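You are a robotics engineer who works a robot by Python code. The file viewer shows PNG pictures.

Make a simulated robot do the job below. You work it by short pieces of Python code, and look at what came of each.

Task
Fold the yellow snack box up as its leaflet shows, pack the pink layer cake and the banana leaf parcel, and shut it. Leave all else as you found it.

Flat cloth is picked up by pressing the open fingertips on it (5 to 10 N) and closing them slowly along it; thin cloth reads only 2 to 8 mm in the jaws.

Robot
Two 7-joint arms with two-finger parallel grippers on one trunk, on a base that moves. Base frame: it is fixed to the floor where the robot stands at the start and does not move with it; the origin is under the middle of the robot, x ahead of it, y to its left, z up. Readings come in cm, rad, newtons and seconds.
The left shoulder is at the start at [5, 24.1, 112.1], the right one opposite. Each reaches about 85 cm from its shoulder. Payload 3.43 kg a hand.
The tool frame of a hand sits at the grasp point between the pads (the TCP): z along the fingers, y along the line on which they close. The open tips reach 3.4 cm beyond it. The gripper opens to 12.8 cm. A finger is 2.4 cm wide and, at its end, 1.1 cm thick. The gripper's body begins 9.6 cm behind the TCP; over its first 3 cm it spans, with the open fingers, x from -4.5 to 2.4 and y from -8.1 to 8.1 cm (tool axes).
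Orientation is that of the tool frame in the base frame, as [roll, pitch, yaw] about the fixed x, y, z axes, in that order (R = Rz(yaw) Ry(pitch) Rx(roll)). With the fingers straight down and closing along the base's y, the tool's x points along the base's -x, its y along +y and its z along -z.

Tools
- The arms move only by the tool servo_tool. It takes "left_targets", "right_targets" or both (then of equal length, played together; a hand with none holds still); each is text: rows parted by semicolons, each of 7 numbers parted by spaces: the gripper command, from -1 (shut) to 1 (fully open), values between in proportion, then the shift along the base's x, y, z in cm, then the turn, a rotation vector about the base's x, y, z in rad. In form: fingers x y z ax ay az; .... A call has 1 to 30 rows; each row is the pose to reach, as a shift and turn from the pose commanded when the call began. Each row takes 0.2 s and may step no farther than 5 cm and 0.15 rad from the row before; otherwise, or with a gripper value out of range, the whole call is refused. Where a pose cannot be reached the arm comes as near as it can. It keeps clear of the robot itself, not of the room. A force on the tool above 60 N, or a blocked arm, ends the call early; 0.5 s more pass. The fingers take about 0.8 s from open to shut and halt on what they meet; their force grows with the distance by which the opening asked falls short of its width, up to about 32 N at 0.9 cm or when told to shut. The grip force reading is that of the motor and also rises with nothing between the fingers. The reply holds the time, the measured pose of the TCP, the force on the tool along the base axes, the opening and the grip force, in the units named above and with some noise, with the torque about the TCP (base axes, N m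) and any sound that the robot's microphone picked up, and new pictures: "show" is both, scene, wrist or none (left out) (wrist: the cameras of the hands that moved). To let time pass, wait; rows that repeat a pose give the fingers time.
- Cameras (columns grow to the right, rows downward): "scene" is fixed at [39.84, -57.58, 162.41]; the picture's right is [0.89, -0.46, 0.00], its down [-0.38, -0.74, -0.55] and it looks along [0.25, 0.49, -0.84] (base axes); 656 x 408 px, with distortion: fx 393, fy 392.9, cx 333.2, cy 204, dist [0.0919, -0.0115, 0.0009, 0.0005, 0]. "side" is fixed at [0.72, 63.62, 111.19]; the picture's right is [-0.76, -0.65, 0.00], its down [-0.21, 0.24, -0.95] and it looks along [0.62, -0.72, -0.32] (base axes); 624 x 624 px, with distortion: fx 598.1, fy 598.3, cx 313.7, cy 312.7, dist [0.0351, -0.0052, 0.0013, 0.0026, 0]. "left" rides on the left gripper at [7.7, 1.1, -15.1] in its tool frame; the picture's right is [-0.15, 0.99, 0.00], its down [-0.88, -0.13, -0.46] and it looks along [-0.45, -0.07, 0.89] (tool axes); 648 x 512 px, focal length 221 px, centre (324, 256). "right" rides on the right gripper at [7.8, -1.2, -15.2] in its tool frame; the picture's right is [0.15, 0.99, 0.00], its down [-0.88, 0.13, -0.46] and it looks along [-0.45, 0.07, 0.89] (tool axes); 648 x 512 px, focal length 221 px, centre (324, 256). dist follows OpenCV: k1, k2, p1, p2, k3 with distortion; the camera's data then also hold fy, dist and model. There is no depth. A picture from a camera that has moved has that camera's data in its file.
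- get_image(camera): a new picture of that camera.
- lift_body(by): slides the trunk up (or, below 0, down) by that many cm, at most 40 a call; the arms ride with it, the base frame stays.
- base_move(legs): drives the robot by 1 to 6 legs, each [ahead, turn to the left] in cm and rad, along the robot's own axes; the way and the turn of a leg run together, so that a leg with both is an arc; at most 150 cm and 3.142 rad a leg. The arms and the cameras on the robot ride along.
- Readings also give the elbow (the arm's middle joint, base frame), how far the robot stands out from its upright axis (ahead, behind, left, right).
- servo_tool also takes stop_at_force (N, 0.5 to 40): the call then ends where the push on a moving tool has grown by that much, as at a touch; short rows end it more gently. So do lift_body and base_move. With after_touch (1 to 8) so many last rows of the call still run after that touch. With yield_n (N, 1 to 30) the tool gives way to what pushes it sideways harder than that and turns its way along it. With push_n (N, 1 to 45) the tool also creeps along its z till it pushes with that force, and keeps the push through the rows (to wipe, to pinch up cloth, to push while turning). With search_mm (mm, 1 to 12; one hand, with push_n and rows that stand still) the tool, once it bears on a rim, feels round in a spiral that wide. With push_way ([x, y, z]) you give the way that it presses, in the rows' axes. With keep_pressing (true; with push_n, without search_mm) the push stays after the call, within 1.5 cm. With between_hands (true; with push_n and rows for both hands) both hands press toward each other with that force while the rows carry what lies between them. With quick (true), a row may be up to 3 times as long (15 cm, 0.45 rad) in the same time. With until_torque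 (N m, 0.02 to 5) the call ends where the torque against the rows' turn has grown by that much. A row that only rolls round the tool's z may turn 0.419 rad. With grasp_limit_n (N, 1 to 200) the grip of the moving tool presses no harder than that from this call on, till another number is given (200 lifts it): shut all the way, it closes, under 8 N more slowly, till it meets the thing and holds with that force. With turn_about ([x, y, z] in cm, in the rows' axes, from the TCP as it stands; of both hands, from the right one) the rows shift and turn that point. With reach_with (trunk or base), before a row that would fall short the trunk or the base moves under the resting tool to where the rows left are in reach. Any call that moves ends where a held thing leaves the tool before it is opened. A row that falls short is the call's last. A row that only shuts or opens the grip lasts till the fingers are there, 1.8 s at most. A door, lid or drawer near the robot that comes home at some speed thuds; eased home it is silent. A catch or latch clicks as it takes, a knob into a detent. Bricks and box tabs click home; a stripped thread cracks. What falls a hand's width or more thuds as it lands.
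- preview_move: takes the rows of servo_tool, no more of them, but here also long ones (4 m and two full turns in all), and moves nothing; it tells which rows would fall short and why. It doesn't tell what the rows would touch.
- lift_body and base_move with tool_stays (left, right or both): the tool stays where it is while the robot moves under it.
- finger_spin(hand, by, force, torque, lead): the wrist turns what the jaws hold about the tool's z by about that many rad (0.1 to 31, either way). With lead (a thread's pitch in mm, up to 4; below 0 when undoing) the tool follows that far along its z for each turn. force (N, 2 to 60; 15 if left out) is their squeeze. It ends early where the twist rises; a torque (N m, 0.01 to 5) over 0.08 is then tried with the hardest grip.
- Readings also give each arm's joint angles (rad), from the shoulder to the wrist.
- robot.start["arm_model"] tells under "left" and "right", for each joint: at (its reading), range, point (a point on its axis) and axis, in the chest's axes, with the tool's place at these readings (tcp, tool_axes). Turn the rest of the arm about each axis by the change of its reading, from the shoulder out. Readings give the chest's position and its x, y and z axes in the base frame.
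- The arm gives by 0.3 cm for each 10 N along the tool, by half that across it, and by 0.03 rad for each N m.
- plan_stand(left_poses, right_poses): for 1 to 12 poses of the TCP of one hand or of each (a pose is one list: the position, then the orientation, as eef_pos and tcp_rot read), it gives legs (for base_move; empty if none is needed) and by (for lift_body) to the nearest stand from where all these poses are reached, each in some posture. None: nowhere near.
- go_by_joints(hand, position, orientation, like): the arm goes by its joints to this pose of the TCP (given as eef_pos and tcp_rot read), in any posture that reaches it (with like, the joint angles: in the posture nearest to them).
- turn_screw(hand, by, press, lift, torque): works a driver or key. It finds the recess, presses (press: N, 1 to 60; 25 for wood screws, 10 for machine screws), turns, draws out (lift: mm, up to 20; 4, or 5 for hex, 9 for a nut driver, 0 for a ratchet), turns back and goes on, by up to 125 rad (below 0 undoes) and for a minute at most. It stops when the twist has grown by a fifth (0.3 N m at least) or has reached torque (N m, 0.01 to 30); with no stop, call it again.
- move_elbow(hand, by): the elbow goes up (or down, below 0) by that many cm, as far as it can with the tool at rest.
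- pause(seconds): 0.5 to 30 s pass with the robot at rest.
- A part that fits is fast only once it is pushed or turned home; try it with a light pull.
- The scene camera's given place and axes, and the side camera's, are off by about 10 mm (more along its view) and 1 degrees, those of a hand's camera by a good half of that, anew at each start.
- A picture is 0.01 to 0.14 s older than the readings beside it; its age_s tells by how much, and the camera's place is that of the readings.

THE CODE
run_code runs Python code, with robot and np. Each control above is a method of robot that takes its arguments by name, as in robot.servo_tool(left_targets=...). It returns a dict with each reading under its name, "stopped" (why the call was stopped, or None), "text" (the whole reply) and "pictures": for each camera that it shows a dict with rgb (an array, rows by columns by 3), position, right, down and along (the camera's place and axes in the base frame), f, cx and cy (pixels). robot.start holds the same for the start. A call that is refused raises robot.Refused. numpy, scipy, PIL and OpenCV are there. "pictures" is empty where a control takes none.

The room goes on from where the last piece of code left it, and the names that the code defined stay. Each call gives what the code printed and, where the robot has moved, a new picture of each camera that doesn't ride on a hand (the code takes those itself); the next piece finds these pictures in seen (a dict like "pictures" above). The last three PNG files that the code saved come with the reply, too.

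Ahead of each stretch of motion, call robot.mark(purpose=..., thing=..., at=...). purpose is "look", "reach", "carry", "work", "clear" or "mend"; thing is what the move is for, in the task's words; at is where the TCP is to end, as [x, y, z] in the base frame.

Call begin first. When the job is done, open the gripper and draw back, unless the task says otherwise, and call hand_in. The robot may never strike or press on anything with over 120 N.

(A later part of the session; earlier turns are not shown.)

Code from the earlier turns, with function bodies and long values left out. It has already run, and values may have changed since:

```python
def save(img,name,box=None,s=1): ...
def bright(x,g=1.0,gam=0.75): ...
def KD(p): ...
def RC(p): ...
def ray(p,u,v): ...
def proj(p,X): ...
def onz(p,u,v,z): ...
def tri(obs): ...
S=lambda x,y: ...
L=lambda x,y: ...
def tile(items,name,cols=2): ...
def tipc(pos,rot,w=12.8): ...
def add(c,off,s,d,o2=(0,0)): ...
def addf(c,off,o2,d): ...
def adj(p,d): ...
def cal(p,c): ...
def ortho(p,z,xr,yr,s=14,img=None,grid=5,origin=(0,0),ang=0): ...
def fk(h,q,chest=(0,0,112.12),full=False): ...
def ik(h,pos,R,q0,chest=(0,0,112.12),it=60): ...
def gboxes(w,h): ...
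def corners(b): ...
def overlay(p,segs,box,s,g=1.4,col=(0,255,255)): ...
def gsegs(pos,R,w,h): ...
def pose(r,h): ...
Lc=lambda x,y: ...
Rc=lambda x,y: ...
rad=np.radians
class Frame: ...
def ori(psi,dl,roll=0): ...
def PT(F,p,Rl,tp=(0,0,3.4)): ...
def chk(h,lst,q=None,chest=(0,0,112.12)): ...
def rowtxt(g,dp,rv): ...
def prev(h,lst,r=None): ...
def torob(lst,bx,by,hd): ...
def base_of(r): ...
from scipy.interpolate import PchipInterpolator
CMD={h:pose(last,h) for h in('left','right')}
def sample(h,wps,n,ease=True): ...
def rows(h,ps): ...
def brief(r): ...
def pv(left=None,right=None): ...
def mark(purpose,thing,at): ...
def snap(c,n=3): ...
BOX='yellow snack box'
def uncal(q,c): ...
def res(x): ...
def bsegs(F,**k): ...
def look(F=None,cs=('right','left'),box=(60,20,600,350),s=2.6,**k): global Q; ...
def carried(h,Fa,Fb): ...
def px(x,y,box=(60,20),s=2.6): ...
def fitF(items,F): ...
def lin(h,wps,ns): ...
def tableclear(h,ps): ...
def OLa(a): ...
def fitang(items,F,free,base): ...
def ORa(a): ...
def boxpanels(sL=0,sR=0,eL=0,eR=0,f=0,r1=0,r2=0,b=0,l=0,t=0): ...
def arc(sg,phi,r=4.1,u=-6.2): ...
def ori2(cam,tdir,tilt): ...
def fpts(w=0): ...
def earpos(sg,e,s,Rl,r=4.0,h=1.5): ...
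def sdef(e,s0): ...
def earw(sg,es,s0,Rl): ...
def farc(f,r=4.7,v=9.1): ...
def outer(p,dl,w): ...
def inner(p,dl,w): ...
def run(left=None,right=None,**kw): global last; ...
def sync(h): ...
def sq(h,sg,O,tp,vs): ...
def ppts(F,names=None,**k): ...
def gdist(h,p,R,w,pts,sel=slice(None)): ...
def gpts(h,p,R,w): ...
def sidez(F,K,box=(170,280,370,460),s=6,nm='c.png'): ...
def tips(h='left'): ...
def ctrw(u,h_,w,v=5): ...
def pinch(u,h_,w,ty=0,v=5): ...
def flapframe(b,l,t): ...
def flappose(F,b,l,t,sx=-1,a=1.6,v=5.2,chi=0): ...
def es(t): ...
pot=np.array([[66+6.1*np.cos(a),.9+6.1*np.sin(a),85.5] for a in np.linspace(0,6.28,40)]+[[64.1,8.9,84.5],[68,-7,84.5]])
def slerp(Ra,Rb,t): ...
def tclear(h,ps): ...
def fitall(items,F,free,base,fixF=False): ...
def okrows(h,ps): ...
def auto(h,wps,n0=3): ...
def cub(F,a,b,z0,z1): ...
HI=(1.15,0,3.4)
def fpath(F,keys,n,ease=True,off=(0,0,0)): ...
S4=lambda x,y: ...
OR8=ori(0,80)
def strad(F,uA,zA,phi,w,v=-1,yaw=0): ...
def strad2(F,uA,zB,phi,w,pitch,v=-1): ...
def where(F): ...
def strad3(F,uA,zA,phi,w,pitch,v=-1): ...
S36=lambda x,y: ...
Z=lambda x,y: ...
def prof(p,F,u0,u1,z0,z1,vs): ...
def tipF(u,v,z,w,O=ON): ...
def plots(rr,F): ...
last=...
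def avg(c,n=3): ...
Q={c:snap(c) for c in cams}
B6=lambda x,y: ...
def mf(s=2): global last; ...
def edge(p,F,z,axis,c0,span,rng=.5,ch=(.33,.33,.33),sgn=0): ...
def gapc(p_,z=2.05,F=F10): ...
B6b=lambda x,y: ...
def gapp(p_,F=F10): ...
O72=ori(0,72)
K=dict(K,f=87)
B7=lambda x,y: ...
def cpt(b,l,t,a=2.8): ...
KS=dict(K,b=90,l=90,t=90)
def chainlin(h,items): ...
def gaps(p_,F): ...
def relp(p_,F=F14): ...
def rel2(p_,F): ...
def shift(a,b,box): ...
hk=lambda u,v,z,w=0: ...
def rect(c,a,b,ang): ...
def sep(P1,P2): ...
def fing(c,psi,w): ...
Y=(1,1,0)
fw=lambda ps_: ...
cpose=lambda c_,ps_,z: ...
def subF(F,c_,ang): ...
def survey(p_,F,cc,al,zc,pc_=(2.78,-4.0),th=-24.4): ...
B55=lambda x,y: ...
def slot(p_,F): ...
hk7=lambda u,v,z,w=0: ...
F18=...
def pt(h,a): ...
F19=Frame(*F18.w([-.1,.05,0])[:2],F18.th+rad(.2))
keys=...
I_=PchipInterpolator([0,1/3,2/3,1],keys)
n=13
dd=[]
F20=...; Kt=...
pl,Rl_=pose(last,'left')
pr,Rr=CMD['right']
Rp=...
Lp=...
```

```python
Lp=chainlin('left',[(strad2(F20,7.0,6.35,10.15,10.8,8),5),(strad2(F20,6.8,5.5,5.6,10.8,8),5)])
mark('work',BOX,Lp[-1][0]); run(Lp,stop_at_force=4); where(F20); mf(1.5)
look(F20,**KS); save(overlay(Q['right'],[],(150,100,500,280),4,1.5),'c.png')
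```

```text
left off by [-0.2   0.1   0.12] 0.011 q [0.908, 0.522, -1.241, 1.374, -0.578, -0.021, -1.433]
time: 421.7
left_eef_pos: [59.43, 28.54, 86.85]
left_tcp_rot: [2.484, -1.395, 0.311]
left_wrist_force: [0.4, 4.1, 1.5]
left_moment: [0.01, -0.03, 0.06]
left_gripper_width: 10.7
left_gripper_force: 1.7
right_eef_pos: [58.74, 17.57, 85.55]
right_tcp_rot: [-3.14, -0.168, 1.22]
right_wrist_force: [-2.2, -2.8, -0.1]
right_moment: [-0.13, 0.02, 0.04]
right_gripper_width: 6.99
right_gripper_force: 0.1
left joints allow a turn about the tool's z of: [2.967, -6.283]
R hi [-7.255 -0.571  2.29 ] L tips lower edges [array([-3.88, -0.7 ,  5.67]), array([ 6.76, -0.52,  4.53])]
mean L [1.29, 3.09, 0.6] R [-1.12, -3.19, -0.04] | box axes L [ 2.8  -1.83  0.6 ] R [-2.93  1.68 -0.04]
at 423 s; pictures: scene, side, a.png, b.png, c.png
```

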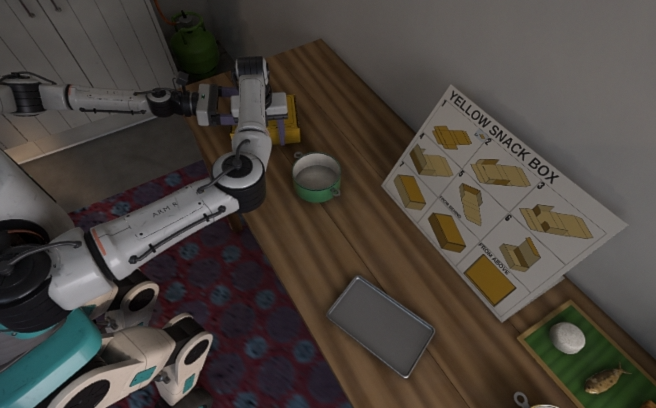

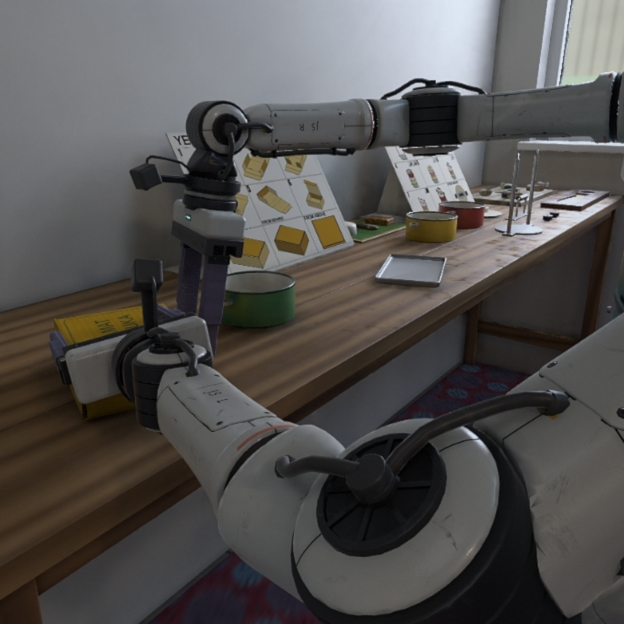

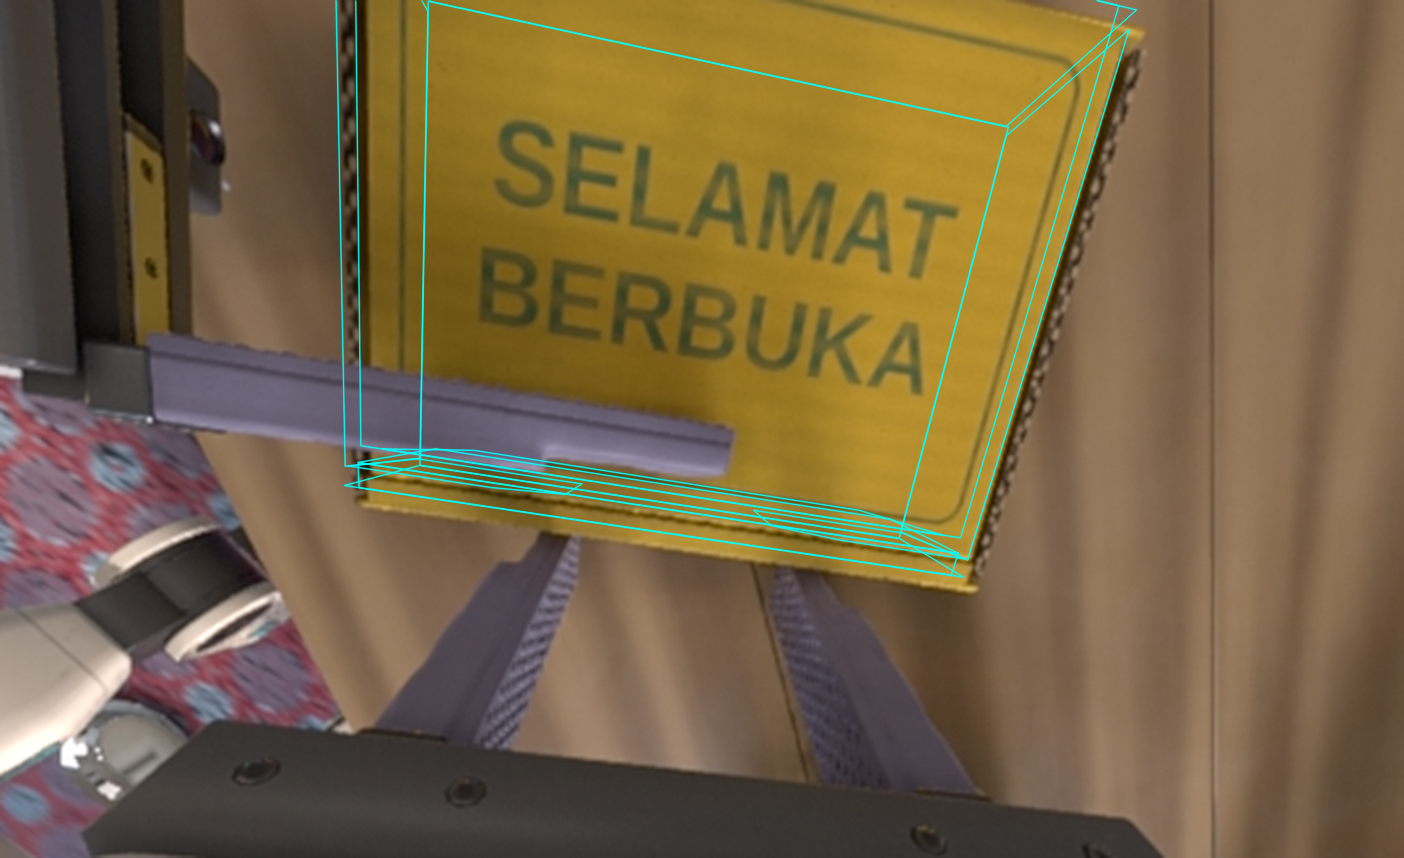

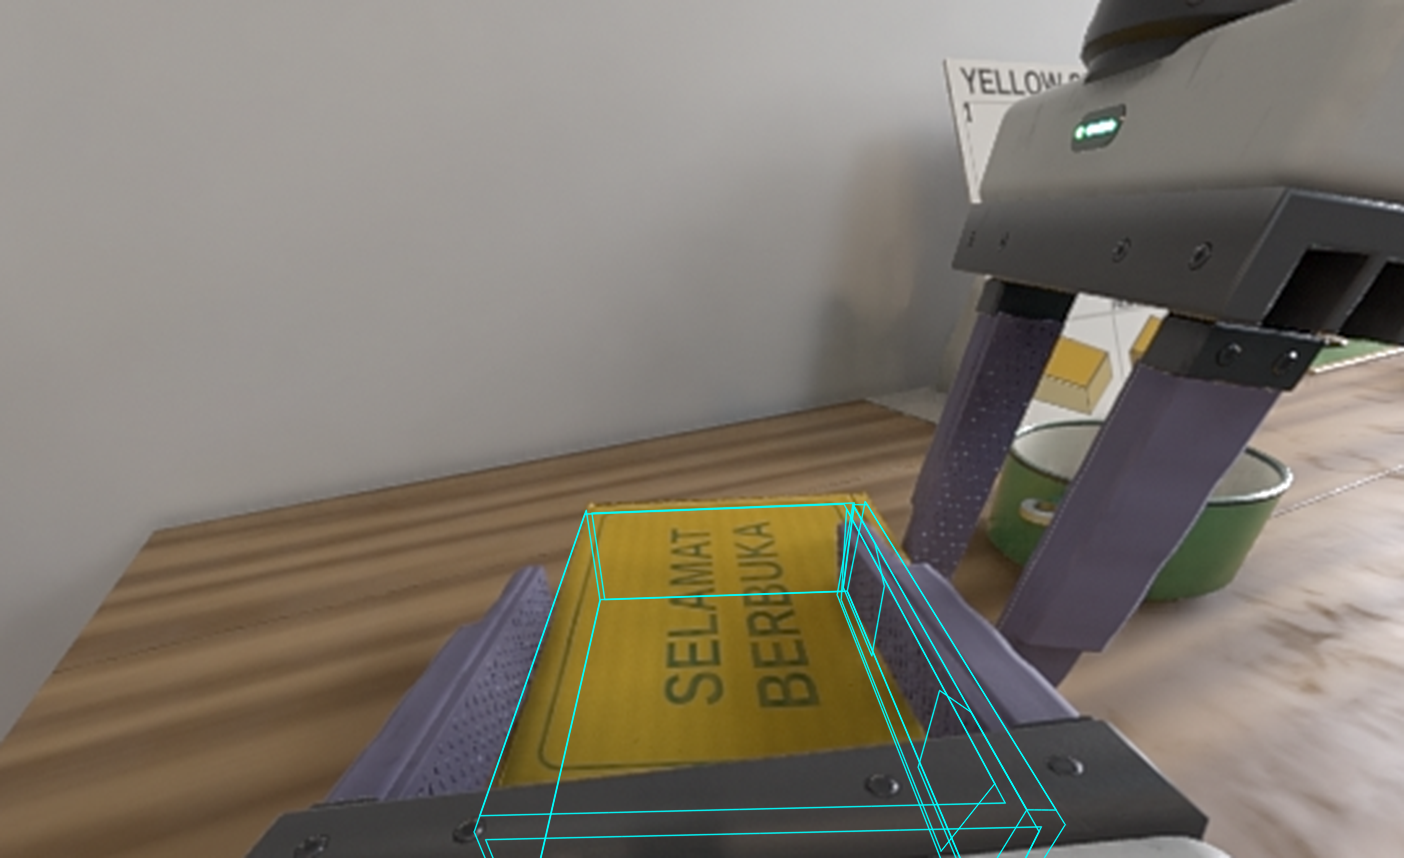

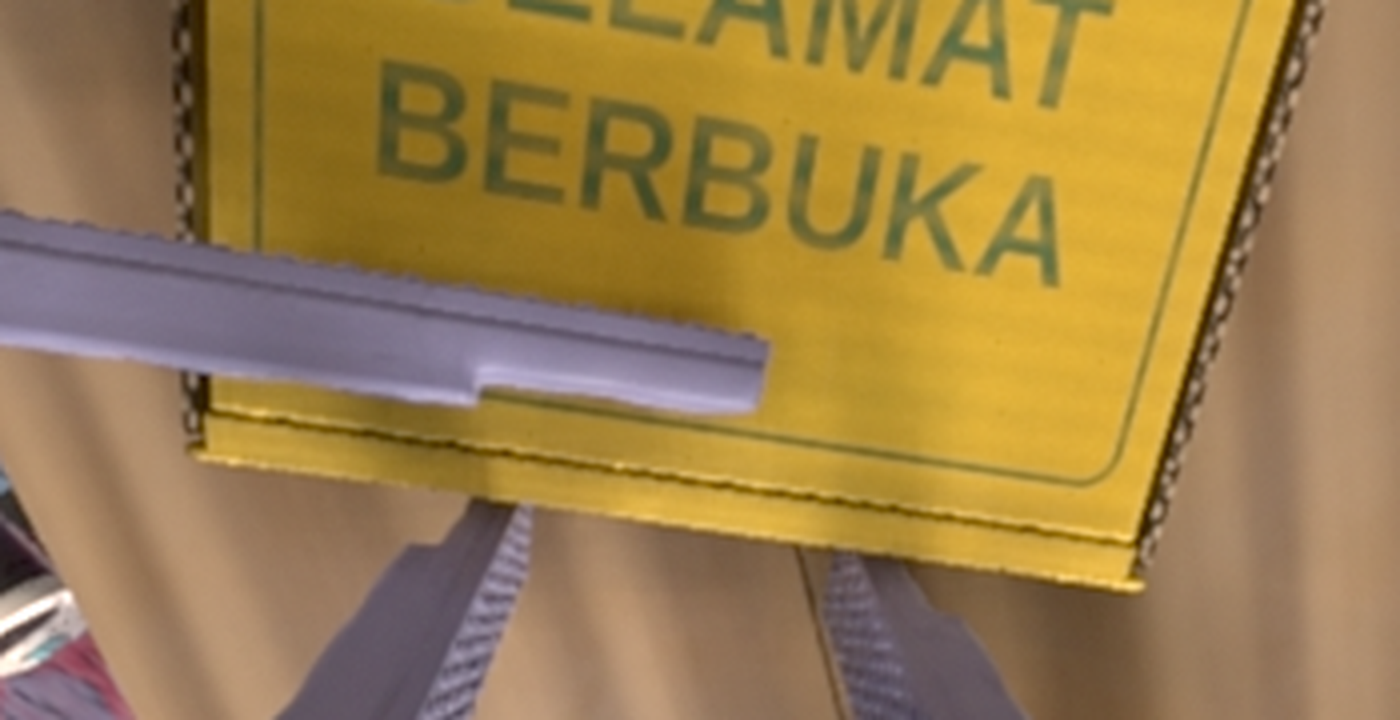

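```python
pSq=snap('right',10)
Lp=chainlin('left',[(strad2(F20,6.8,5.1,3.45,10.8,8),3)])
mark('work',BOX,Lp[-1][0]); run(Lp,stop_at_force=5); where(F20)
if not last['stopped']:
    Lp=chainlin('left',[(strad2(F20,6.95,5.55,5.85,10.8,8),3),(strad2(F20,8.3,5.65,6.2,10.8,8),10)])
    mark('clear',BOX,Lp[-1][0]); run(Lp); where(F20); mf(2)
look(None); pX=snap('right',10); save(overlay(pX,[],(150,0,520,270),3.7,1.5),'a.png'); sidez(None,KS,(0,260,260,450),5)
```

```text
left off by [-0.2  -0.08  0.13] 0.015 q [0.895, 0.517, -1.229, 1.372, -0.604, -0.021, -1.456]
time: 424.3
left_eef_pos: [59.41, 28.3, 86.67]
left_tcp_rot: [2.668, -1.416, 0.132]
left_wrist_force: [1.5, 2.8, 1.7]
left_moment: [-0.05, -0.04, 0.03]
left_gripper_width: 10.7
left_gripper_force: 1.9
right_eef_pos: [58.74, 17.56, 85.55]
right_tcp_rot: [-3.14, -0.168, 1.22]
right_wrist_force: [-1.7, -3.4, -0.4]
right_moment: [-0.11, 0.03, 0.02]
right_gripper_width: 6.99
right_gripper_force: 0.1
left joints allow a turn about the tool's z of: [2.618, -6.283]
R hi [-7.264 -0.574  2.29 ] L tips lower edges [array([-4.06, -0.78,  5.29]), array([ 6.61, -0.57,  4.54])]
left off by [-0.13  0.04 -0.06] 0.011 q [0.909, 0.517, -1.213, 1.323, -0.579, 0.04, -1.428]
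time: 427.1
left_eef_pos: [60.03, 29.9, 86.77]
left_tcp_rot: [2.447, -1.387, 0.343]
left_wrist_force: [1.0, 0.3, 0.7]
left_moment: [-0.02, -0.02, 0.0]
left_gripper_width: 10.66
left_gripper_force: 0.0
right_eef_pos: [58.73, 17.73, 85.48]
right_tcp_rot: [-3.14, -0.175, 1.219]
right_wrist_force: [0.0, -0.8, -0.4]
right_moment: [0.0, -0.01, 0.02]
right_gripper_width: 6.99
right_gripper_force: 0.2
left joints allow a turn about the tool's z of: [2.269, -6.283]
R hi [-7.086 -0.507  2.232] L tips lower edges [array([-2.4 , -0.76,  5.64]), array([ 8.19, -0.63,  4.39])]
mean L [-0.05, -0.03, 0.16] R [-0.02, 0.08, 0.01] | box axes L [-0.02  0.05  0.16] R [0.08 0.01 0.01]
at 429 s; pictures: scene, side, b.png, a.png, c.png
```

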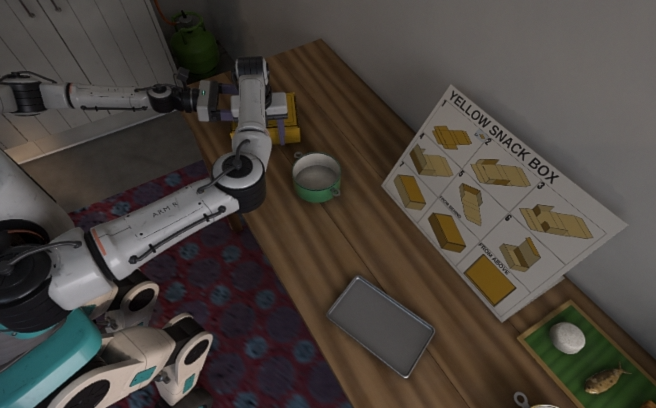

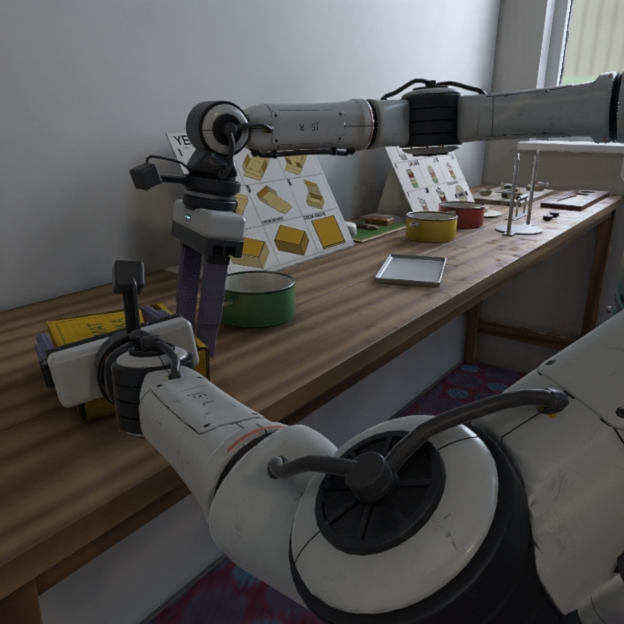

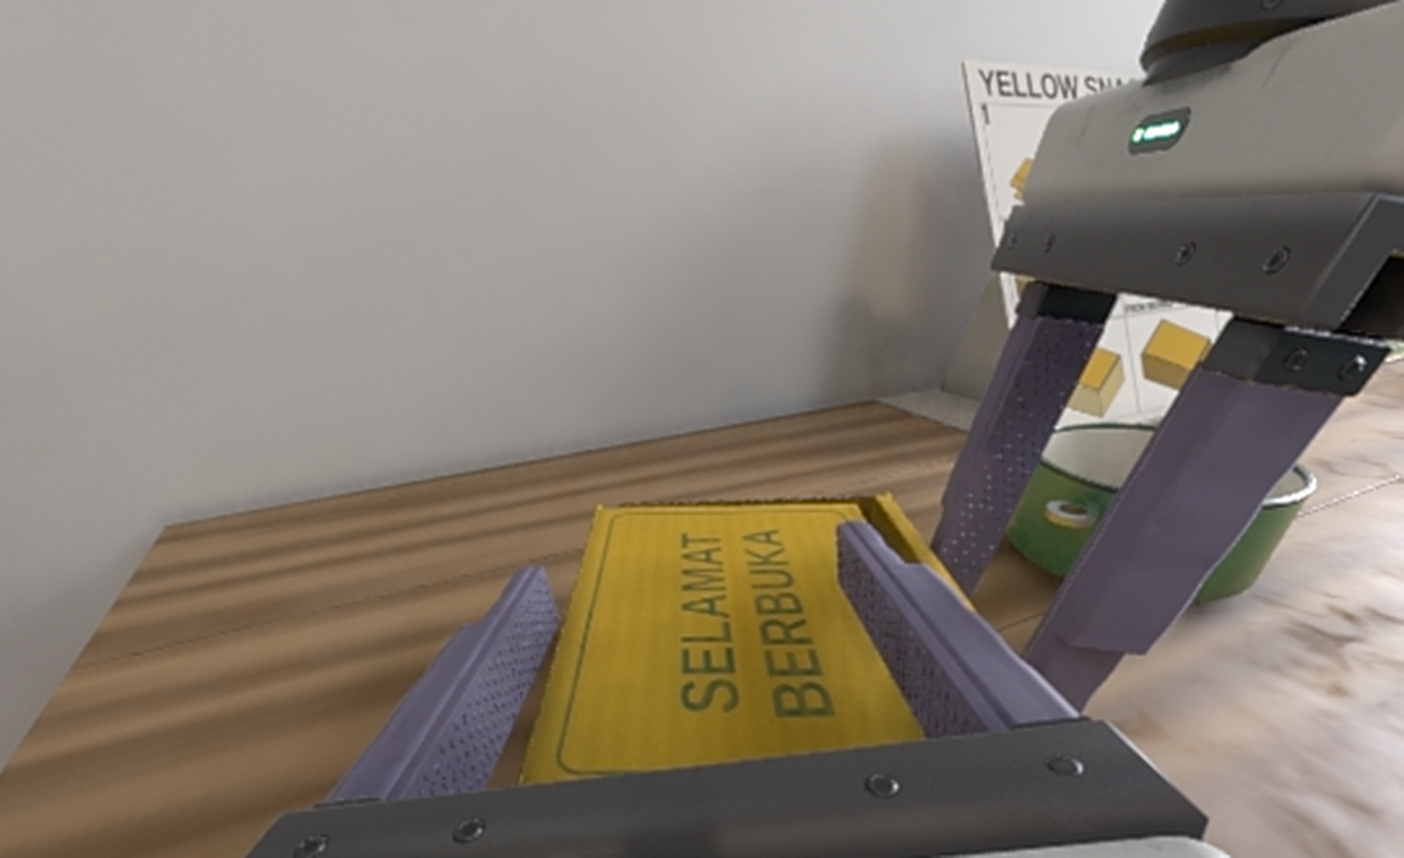

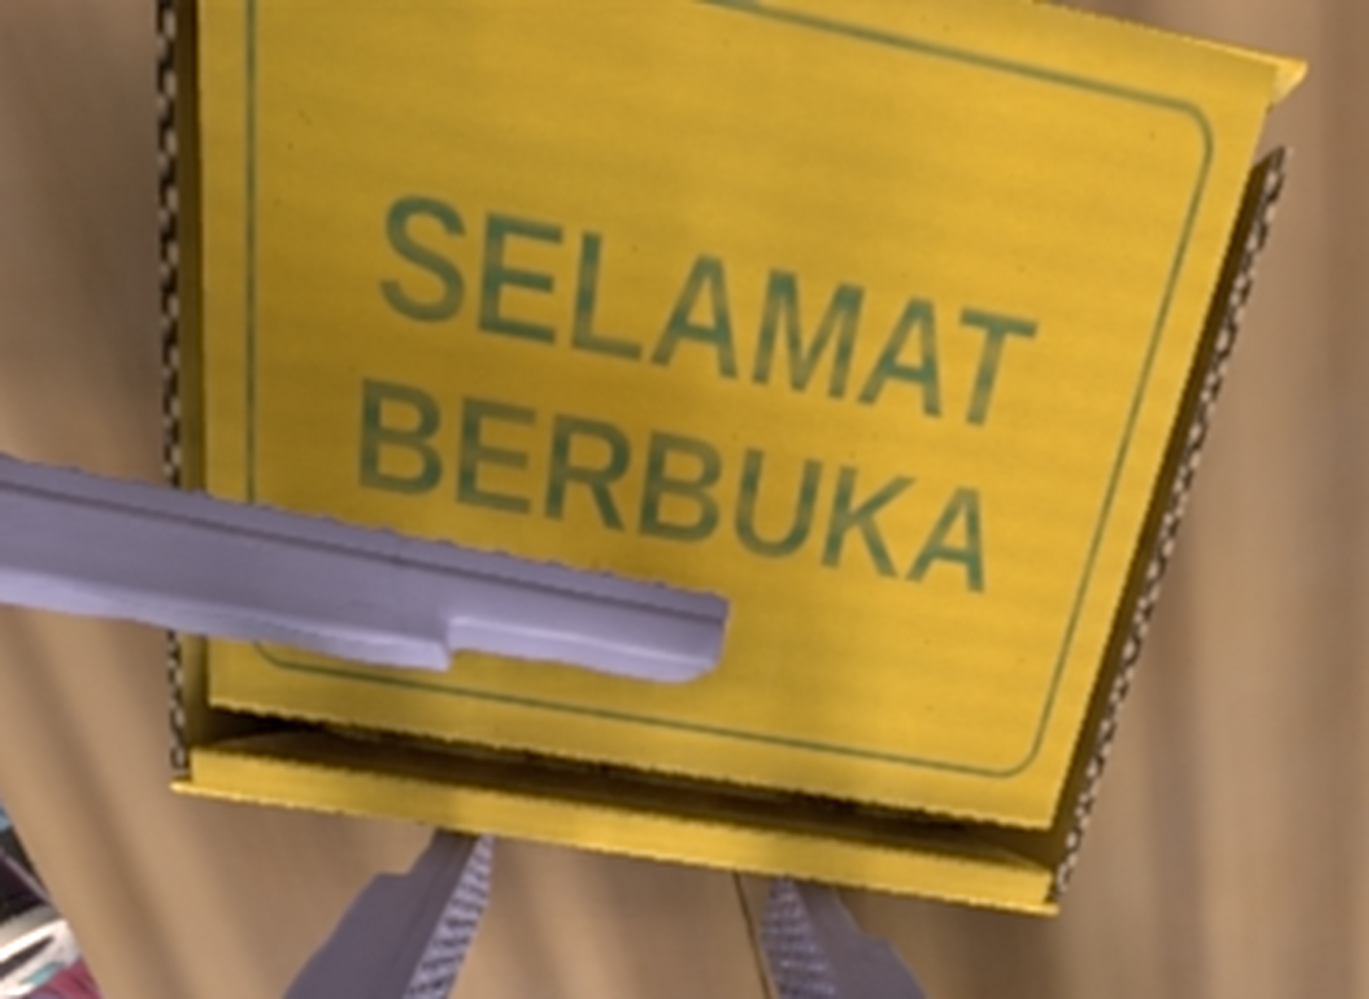

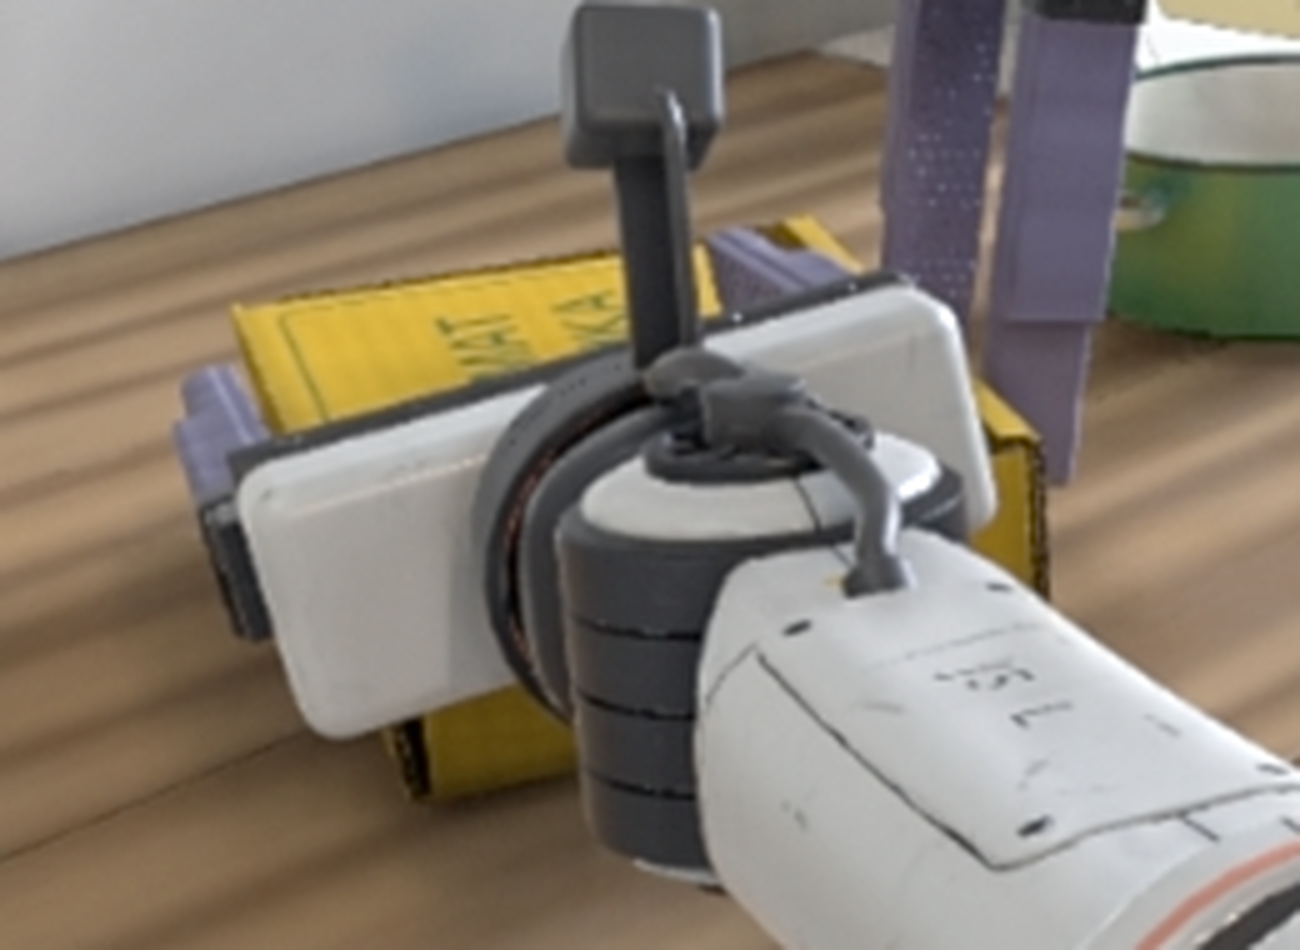

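```python
F21=Frame(*F20.w([-.33,-.27,0])[:2],F20.th+rad(.7))
def shear(p_,zl,F=F21):
    fo_=edge(p_,F,5.35,0,-7.05,(-8,8),.6,ch=(.5,.5,-1),sgn=1)
    out=[]
    for u0,u1 in((-5,-4.4),(1,3.5)):
        a=edge(p_,F,5.5,1,8.6,(u0,u1),.45,ch=Y,sgn=-1); b=edge(p_,F,5.5,1,-8.6,(u0,u1),.45,ch=Y,sgn=1); out.append(round(a-b,3))
    cr=edge(p_,F,zl,0,-5.6,(-8,-2),.65,ch=Y,sgn=1); bk=edge(p_,F,5.45,0,7.3,(-8.3,-6),.8,ch=(.5,.5,-1),sgn=-1)
    print('front outer',fo_,'crease-front',round(cr-fo_,2),'back-front',round(bk-fo_,2),'lid widths',out,'cam z',F.l(p_['position'])[2].round(2))
shear(pSq,5.55); shear(pX,5.05)
mf(15); pY=snap('right',10); shear(pY,5.05)
```

```text
front outer -7.19 crease-front 1.98 back-front 13.87 lid widths [16.94, 17.42] cam z 22.14
front outer -6.99 crease-front 1.71 back-front 14.64 lid widths [17.1, 17.25] cam z 22.28
mean L [-0.01, 0.0, 0.04] R [-0.02, -0.05, 0.0] | box axes L [0.   0.01 0.04] R [-0.05  0.03  0.  ]
front outer -6.99 crease-front 1.7 back-front 14.63 lid widths [17.1, 17.25] cam z 22.28
at 444 s; pictures: scene, side
```

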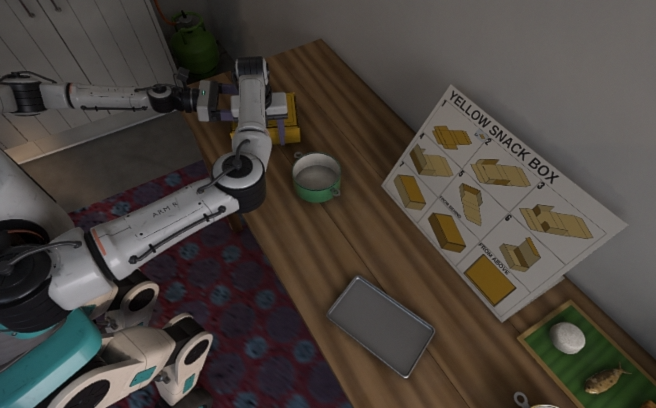

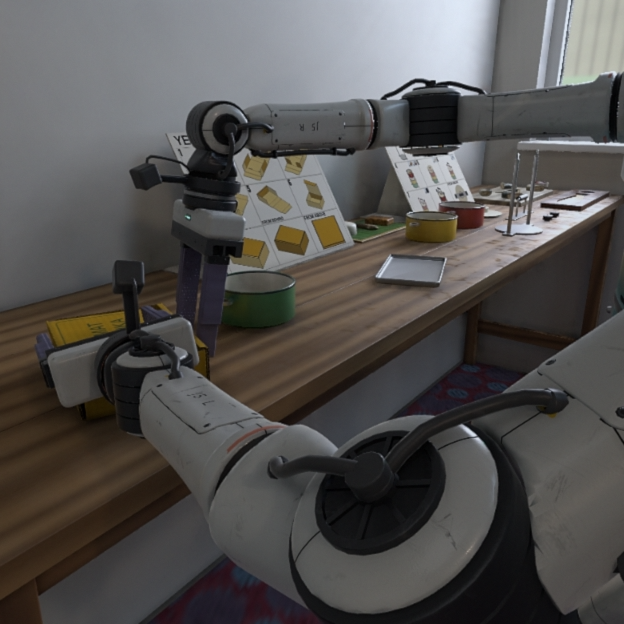

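```python
save(np.concatenate([overlay(p_,[],(465,0,525,65),11,1.6) for p_ in(pSq,pY)],1),'a.png')
save(np.concatenate([overlay(p_,[],(400,200,460,260),11,1.8) for p_ in(pSq,pY)],1),'b.png')
for nm,p_,zl,c0 in(('square',pSq,5.55,-6.2),('rest',pY,5.05,-5.3)):
    fo_=edge(p_,F21,5.35,0,-7.05,(-8,-2),.6,ch=(.5,.5,-1),sgn=1)
    # printed frame line on the lid: centre of the dark line
    ln=lambda axis,c,sp,z:(edge(p_,F21,z,axis,c,sp,.35,ch=(1,0,0),sgn=1)+edge(p_,F21,z,axis,c,sp,.35,ch=(1,0,0),sgn=-1))/2
    fl=ln(0,c0+.8,(-7,-3),zl+.03*(nm=='rest'))
    ws=[ln(1,7.85,sp,5.5)-ln(1,-7.85,sp,5.5) for sp in((-1.2,0),(2.2,3.6))]
    print(nm,'front',fo_,'frame line-front',round(fl-fo_,3),'frame widths',np.round(ws,3),'side end-front',round(edge(p_,F21,5.3,0,6.45,(-9.22,-9.08),.45)-fo_,2))
```

```text
square front -7.22 frame line-front 1.92 frame widths [15.855 15.84 ] side end-front 13.49
rest front -7.05 frame line-front 2.72 frame widths [15.645 15.7  ] side end-front 13.5
at 444 s; pictures: a.png, b.png
```

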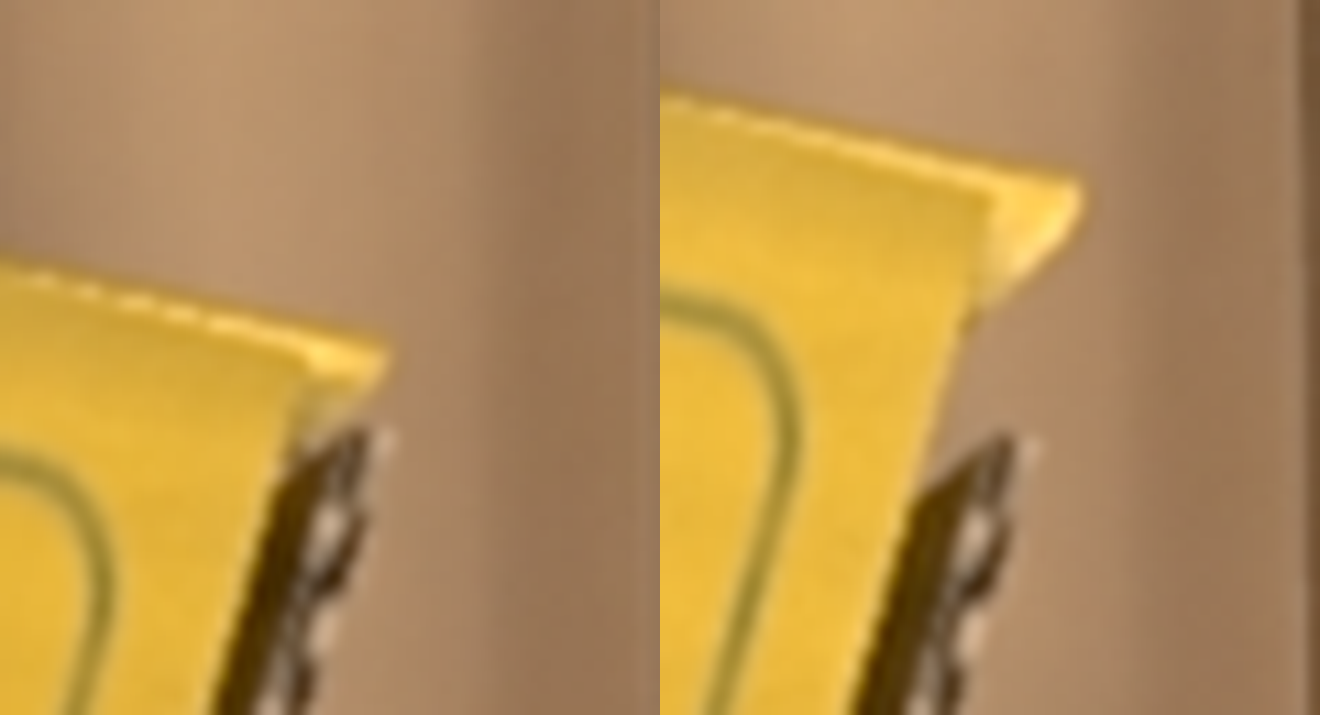

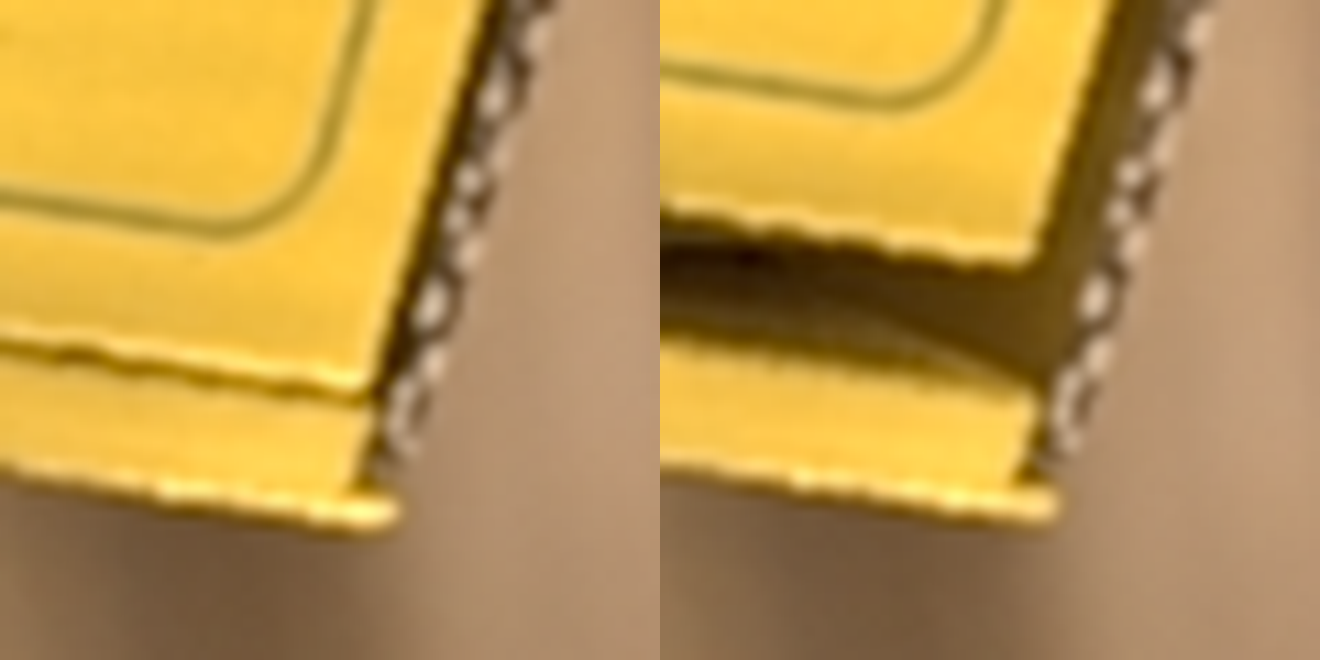

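```python
sync('left'); sync('right')
pl,Rl_=CMD['left']; pr,Rr=CMD['right']
Lp=sample('left',[(pl+F21.R@[.4,.5,2.5],Rl_,10.8),(pl+F21.R@[1,7,9],Rl_,12),(pl+F21.R@[1,14,17],Rl_,12.8)],12)
Rp=sample('right',[(pr+F21.R@[-1.2,0,1.2],Rr,7),(pr+F21.R@[-2.5,1,8],Rr,8),(pr+F21.R@[-7,5,18],Rr,12.8)],12)
bp=ppts(F21,**dict(K,b=81.5,l=99.5,t=79))
print([float(gdist('left',*a,bp).min()) for a in Lp[:5]],[float(gdist('right',*a,bp).min()) for a in Rp[:5]],min(gdist('right',*a,pot).min() for a in Rp),[float(gdist('right',*b,gpts('left',*a)).min()) for a,b in zip(Lp,Rp)])
if min(gdist('right',*b,gpts('left',*a)).min() for a,b in zip(Lp,Rp))>2 and pv(Lp,Rp):
    mark('clear',BOX,Rp[-1][0]); run(Lp,Rp); mf(5)
    Kf=dict(K,b=81.5,l=99.5,t=79)
    save(overlay(snap('right',6),[],(200,60,520,280),4,1.4),'a.png'); sidez(None,Kf,(0,260,320,450),4,'b.png')
    save(overlay(snap('scene',6),[],(0,0,656,408),2,1.8),'c.png')
```

```text
[1.2, 2.2, 3.6, 5.0, 6.5] [0.6, 1.1, 1.4, 2.9, 4.8] 5.5 [4.6, 5.4, 5.9, 6.2, 6.8, 7.2, 7.7, 8.4, 9.1, 9.8, 10.4, 10.8]
preview: every row is in reach
left off by [-0.01 -0.11  0.02] 0.001 q [1.599, 1.11, -1.763, 1.986, -0.232, -0.103, -1.262]
right off by [ 0.12 -0.08  0.15] 0.009 q [1.756, 0.457, -1.365, 1.452, -1.478, 1.698, 0.23]
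time: 447.1
left_eef_pos: [47.19, 35.46, 103.81]
left_tcp_rot: [2.442, -1.387, 0.35]
left_wrist_force: [-0.1, 0.6, -0.3]
left_moment: [0.02, 0.03, -0.01]
left_gripper_width: 12.55
left_gripper_force: 0.0
right_eef_pos: [51.77, 12.74, 103.64]
right_tcp_rot: [3.139, -0.182, 1.217]
right_wrist_force: [-0.6, 0.0, 0.0]
right_moment: [0.02, 0.0, 0.03]
right_gripper_width: 12.79
right_gripper_force: 0.1
left joints allow a turn about the tool's z of: [2.967, -6.283]
right joints allow a turn about the tool's z of: [2.793, -3.142]
mean L [-0.13, -0.11, -0.1] R [-0.03, 0.02, -0.09] | box axes L [-0.08  0.15 -0.1 ] R [ 0.03  0.03 -0.09]
at 452 s; pictures: scene, side, a.png, b.png, c.png
```

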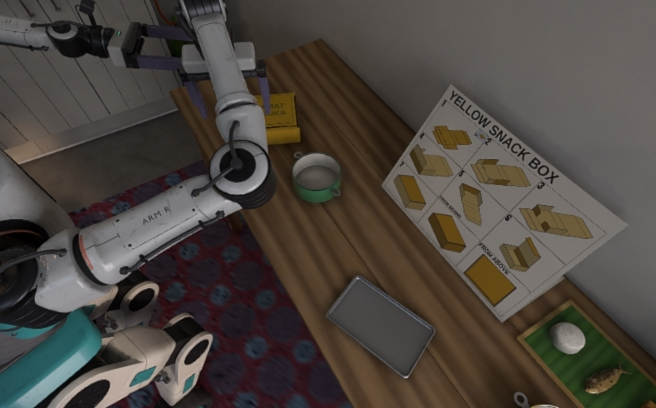

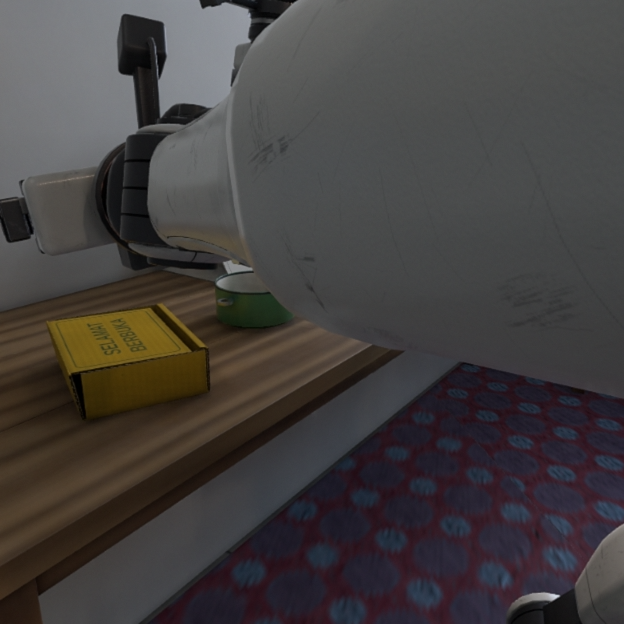

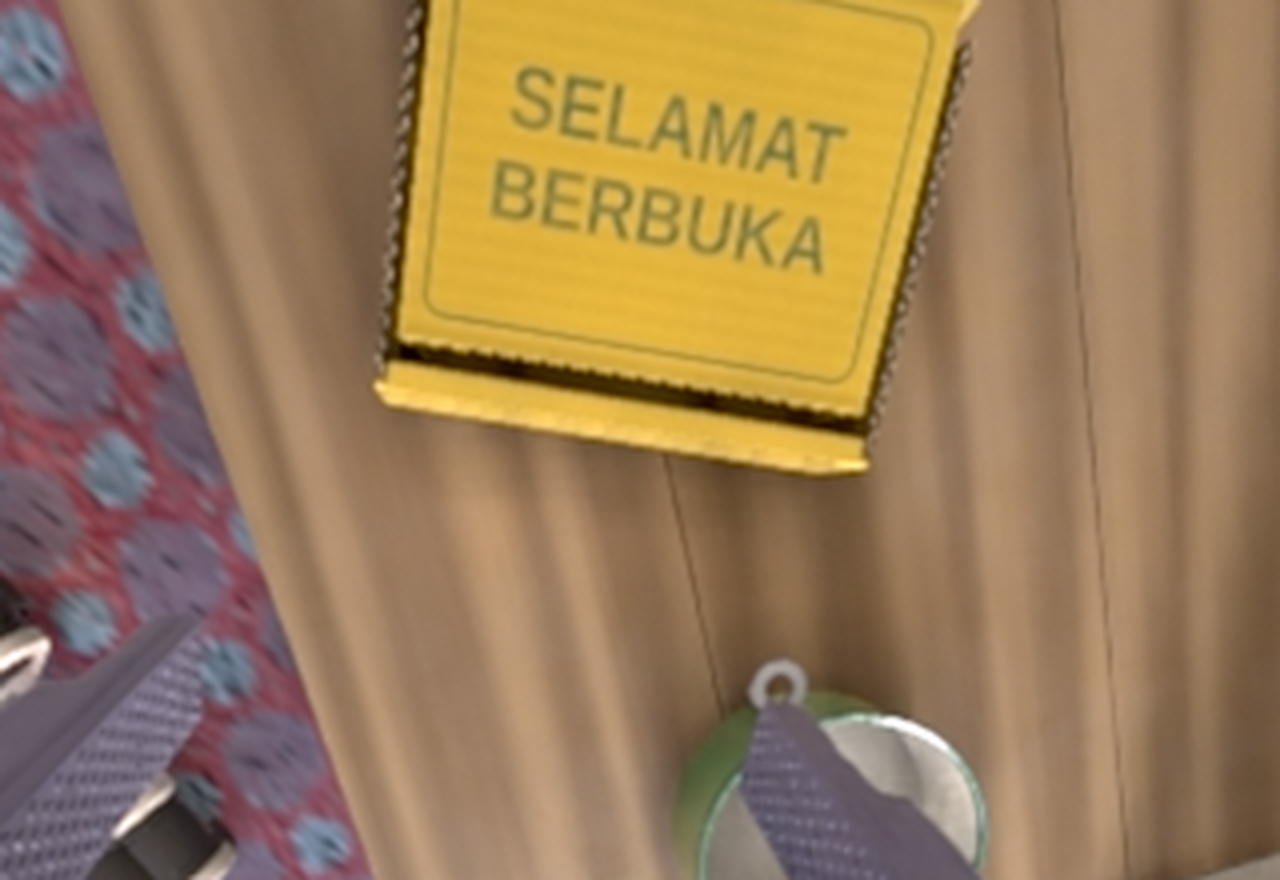

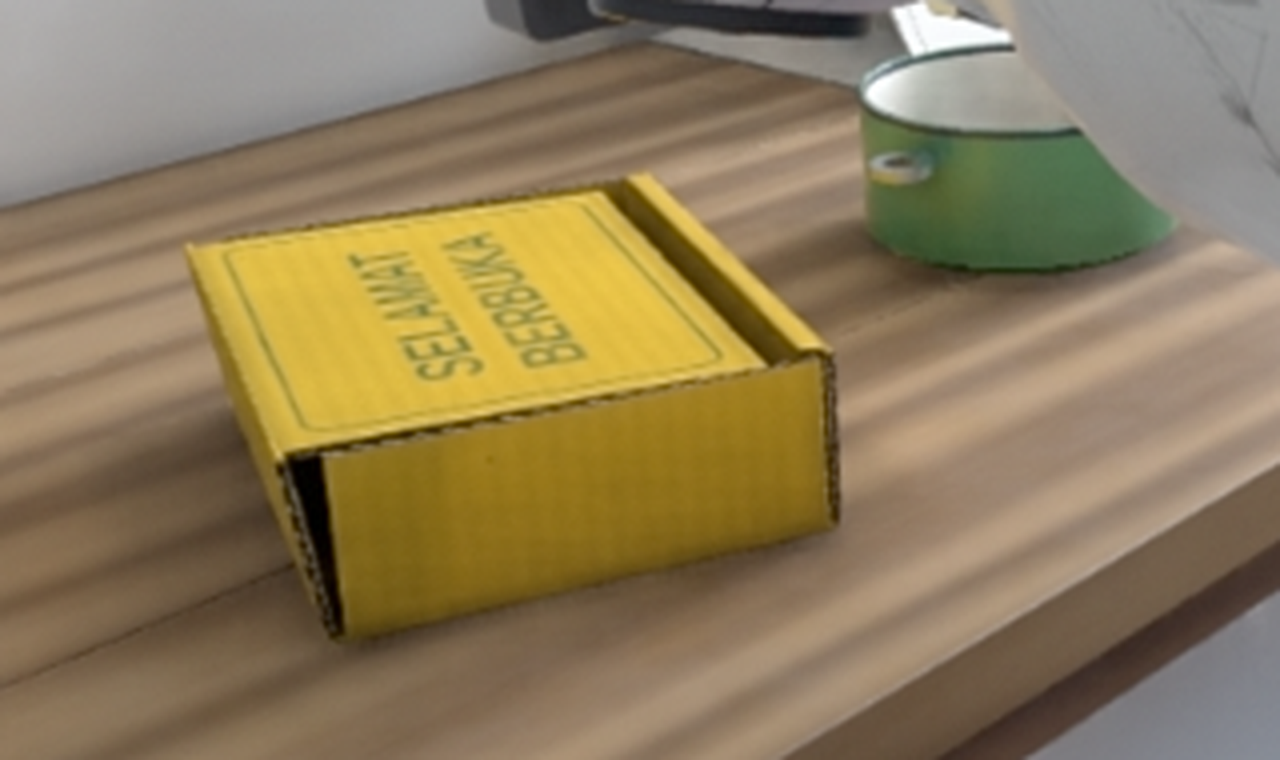

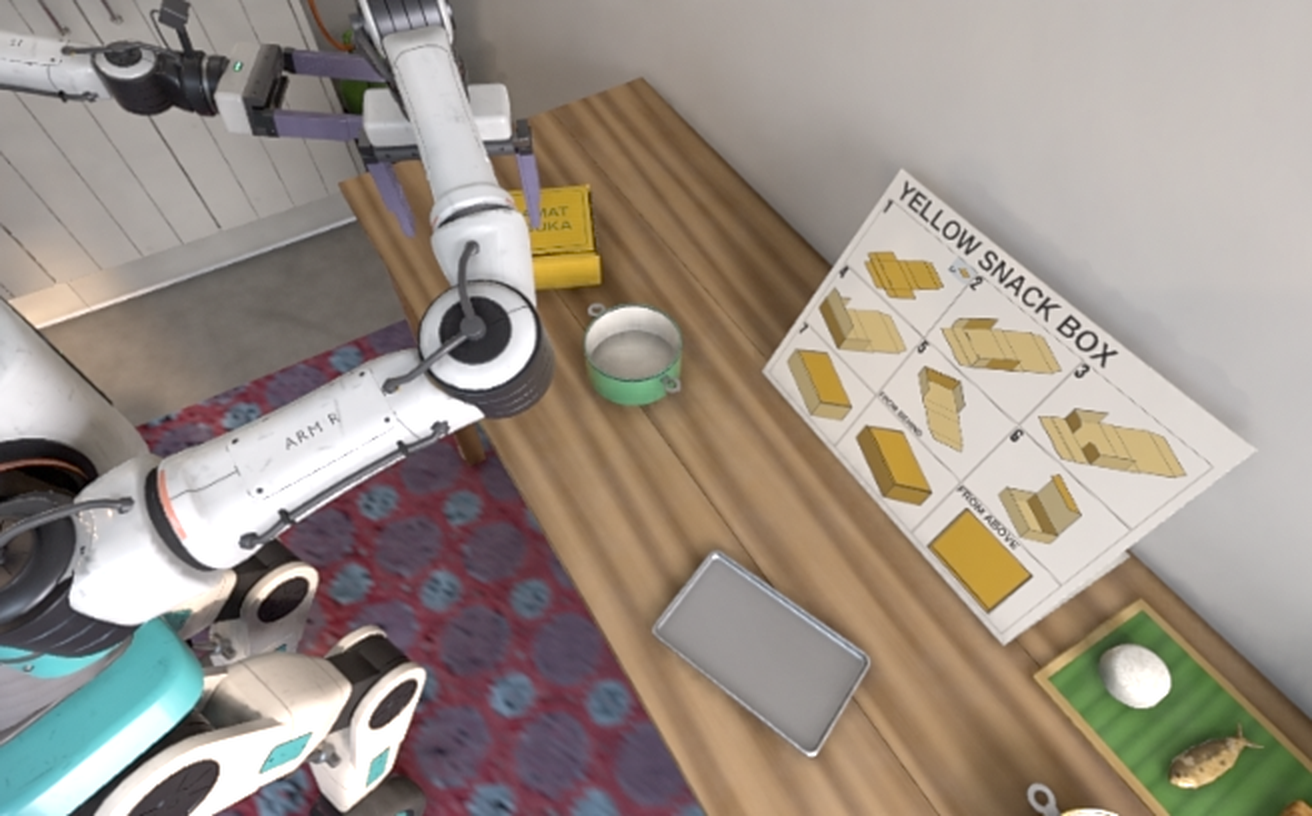

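```python
e0=snap('side',8); robot.pause(seconds=15); e1_=snap('side',8)
print('lid shift px',shift(e0,e1_,(70,315,175,360)),'rear wall px',shift(e0,e1_,(40,315,90,400)))
```

```text
lid shift px [ 0.01 -0.  ] rear wall px [-0.01  0.  ]
at 467 s; pictures: scene, side
```

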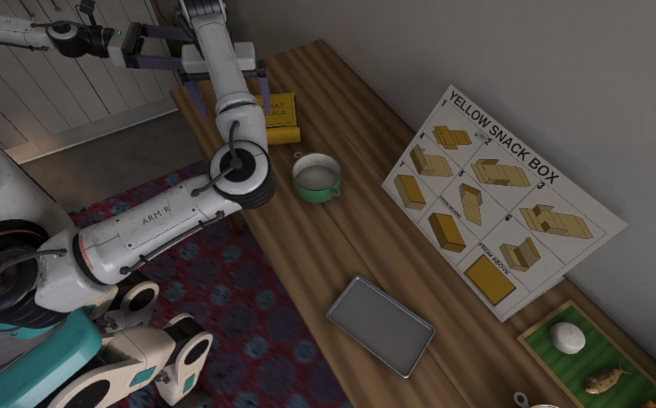

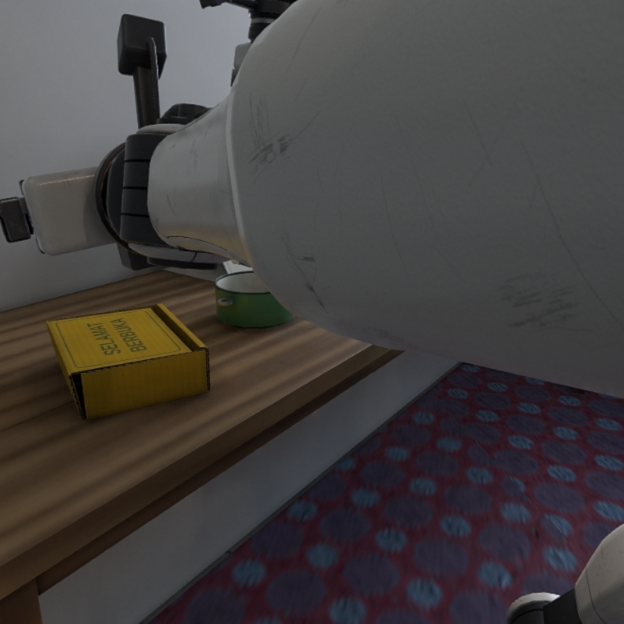

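Request:
hand_in()

```text
Handed in.
```

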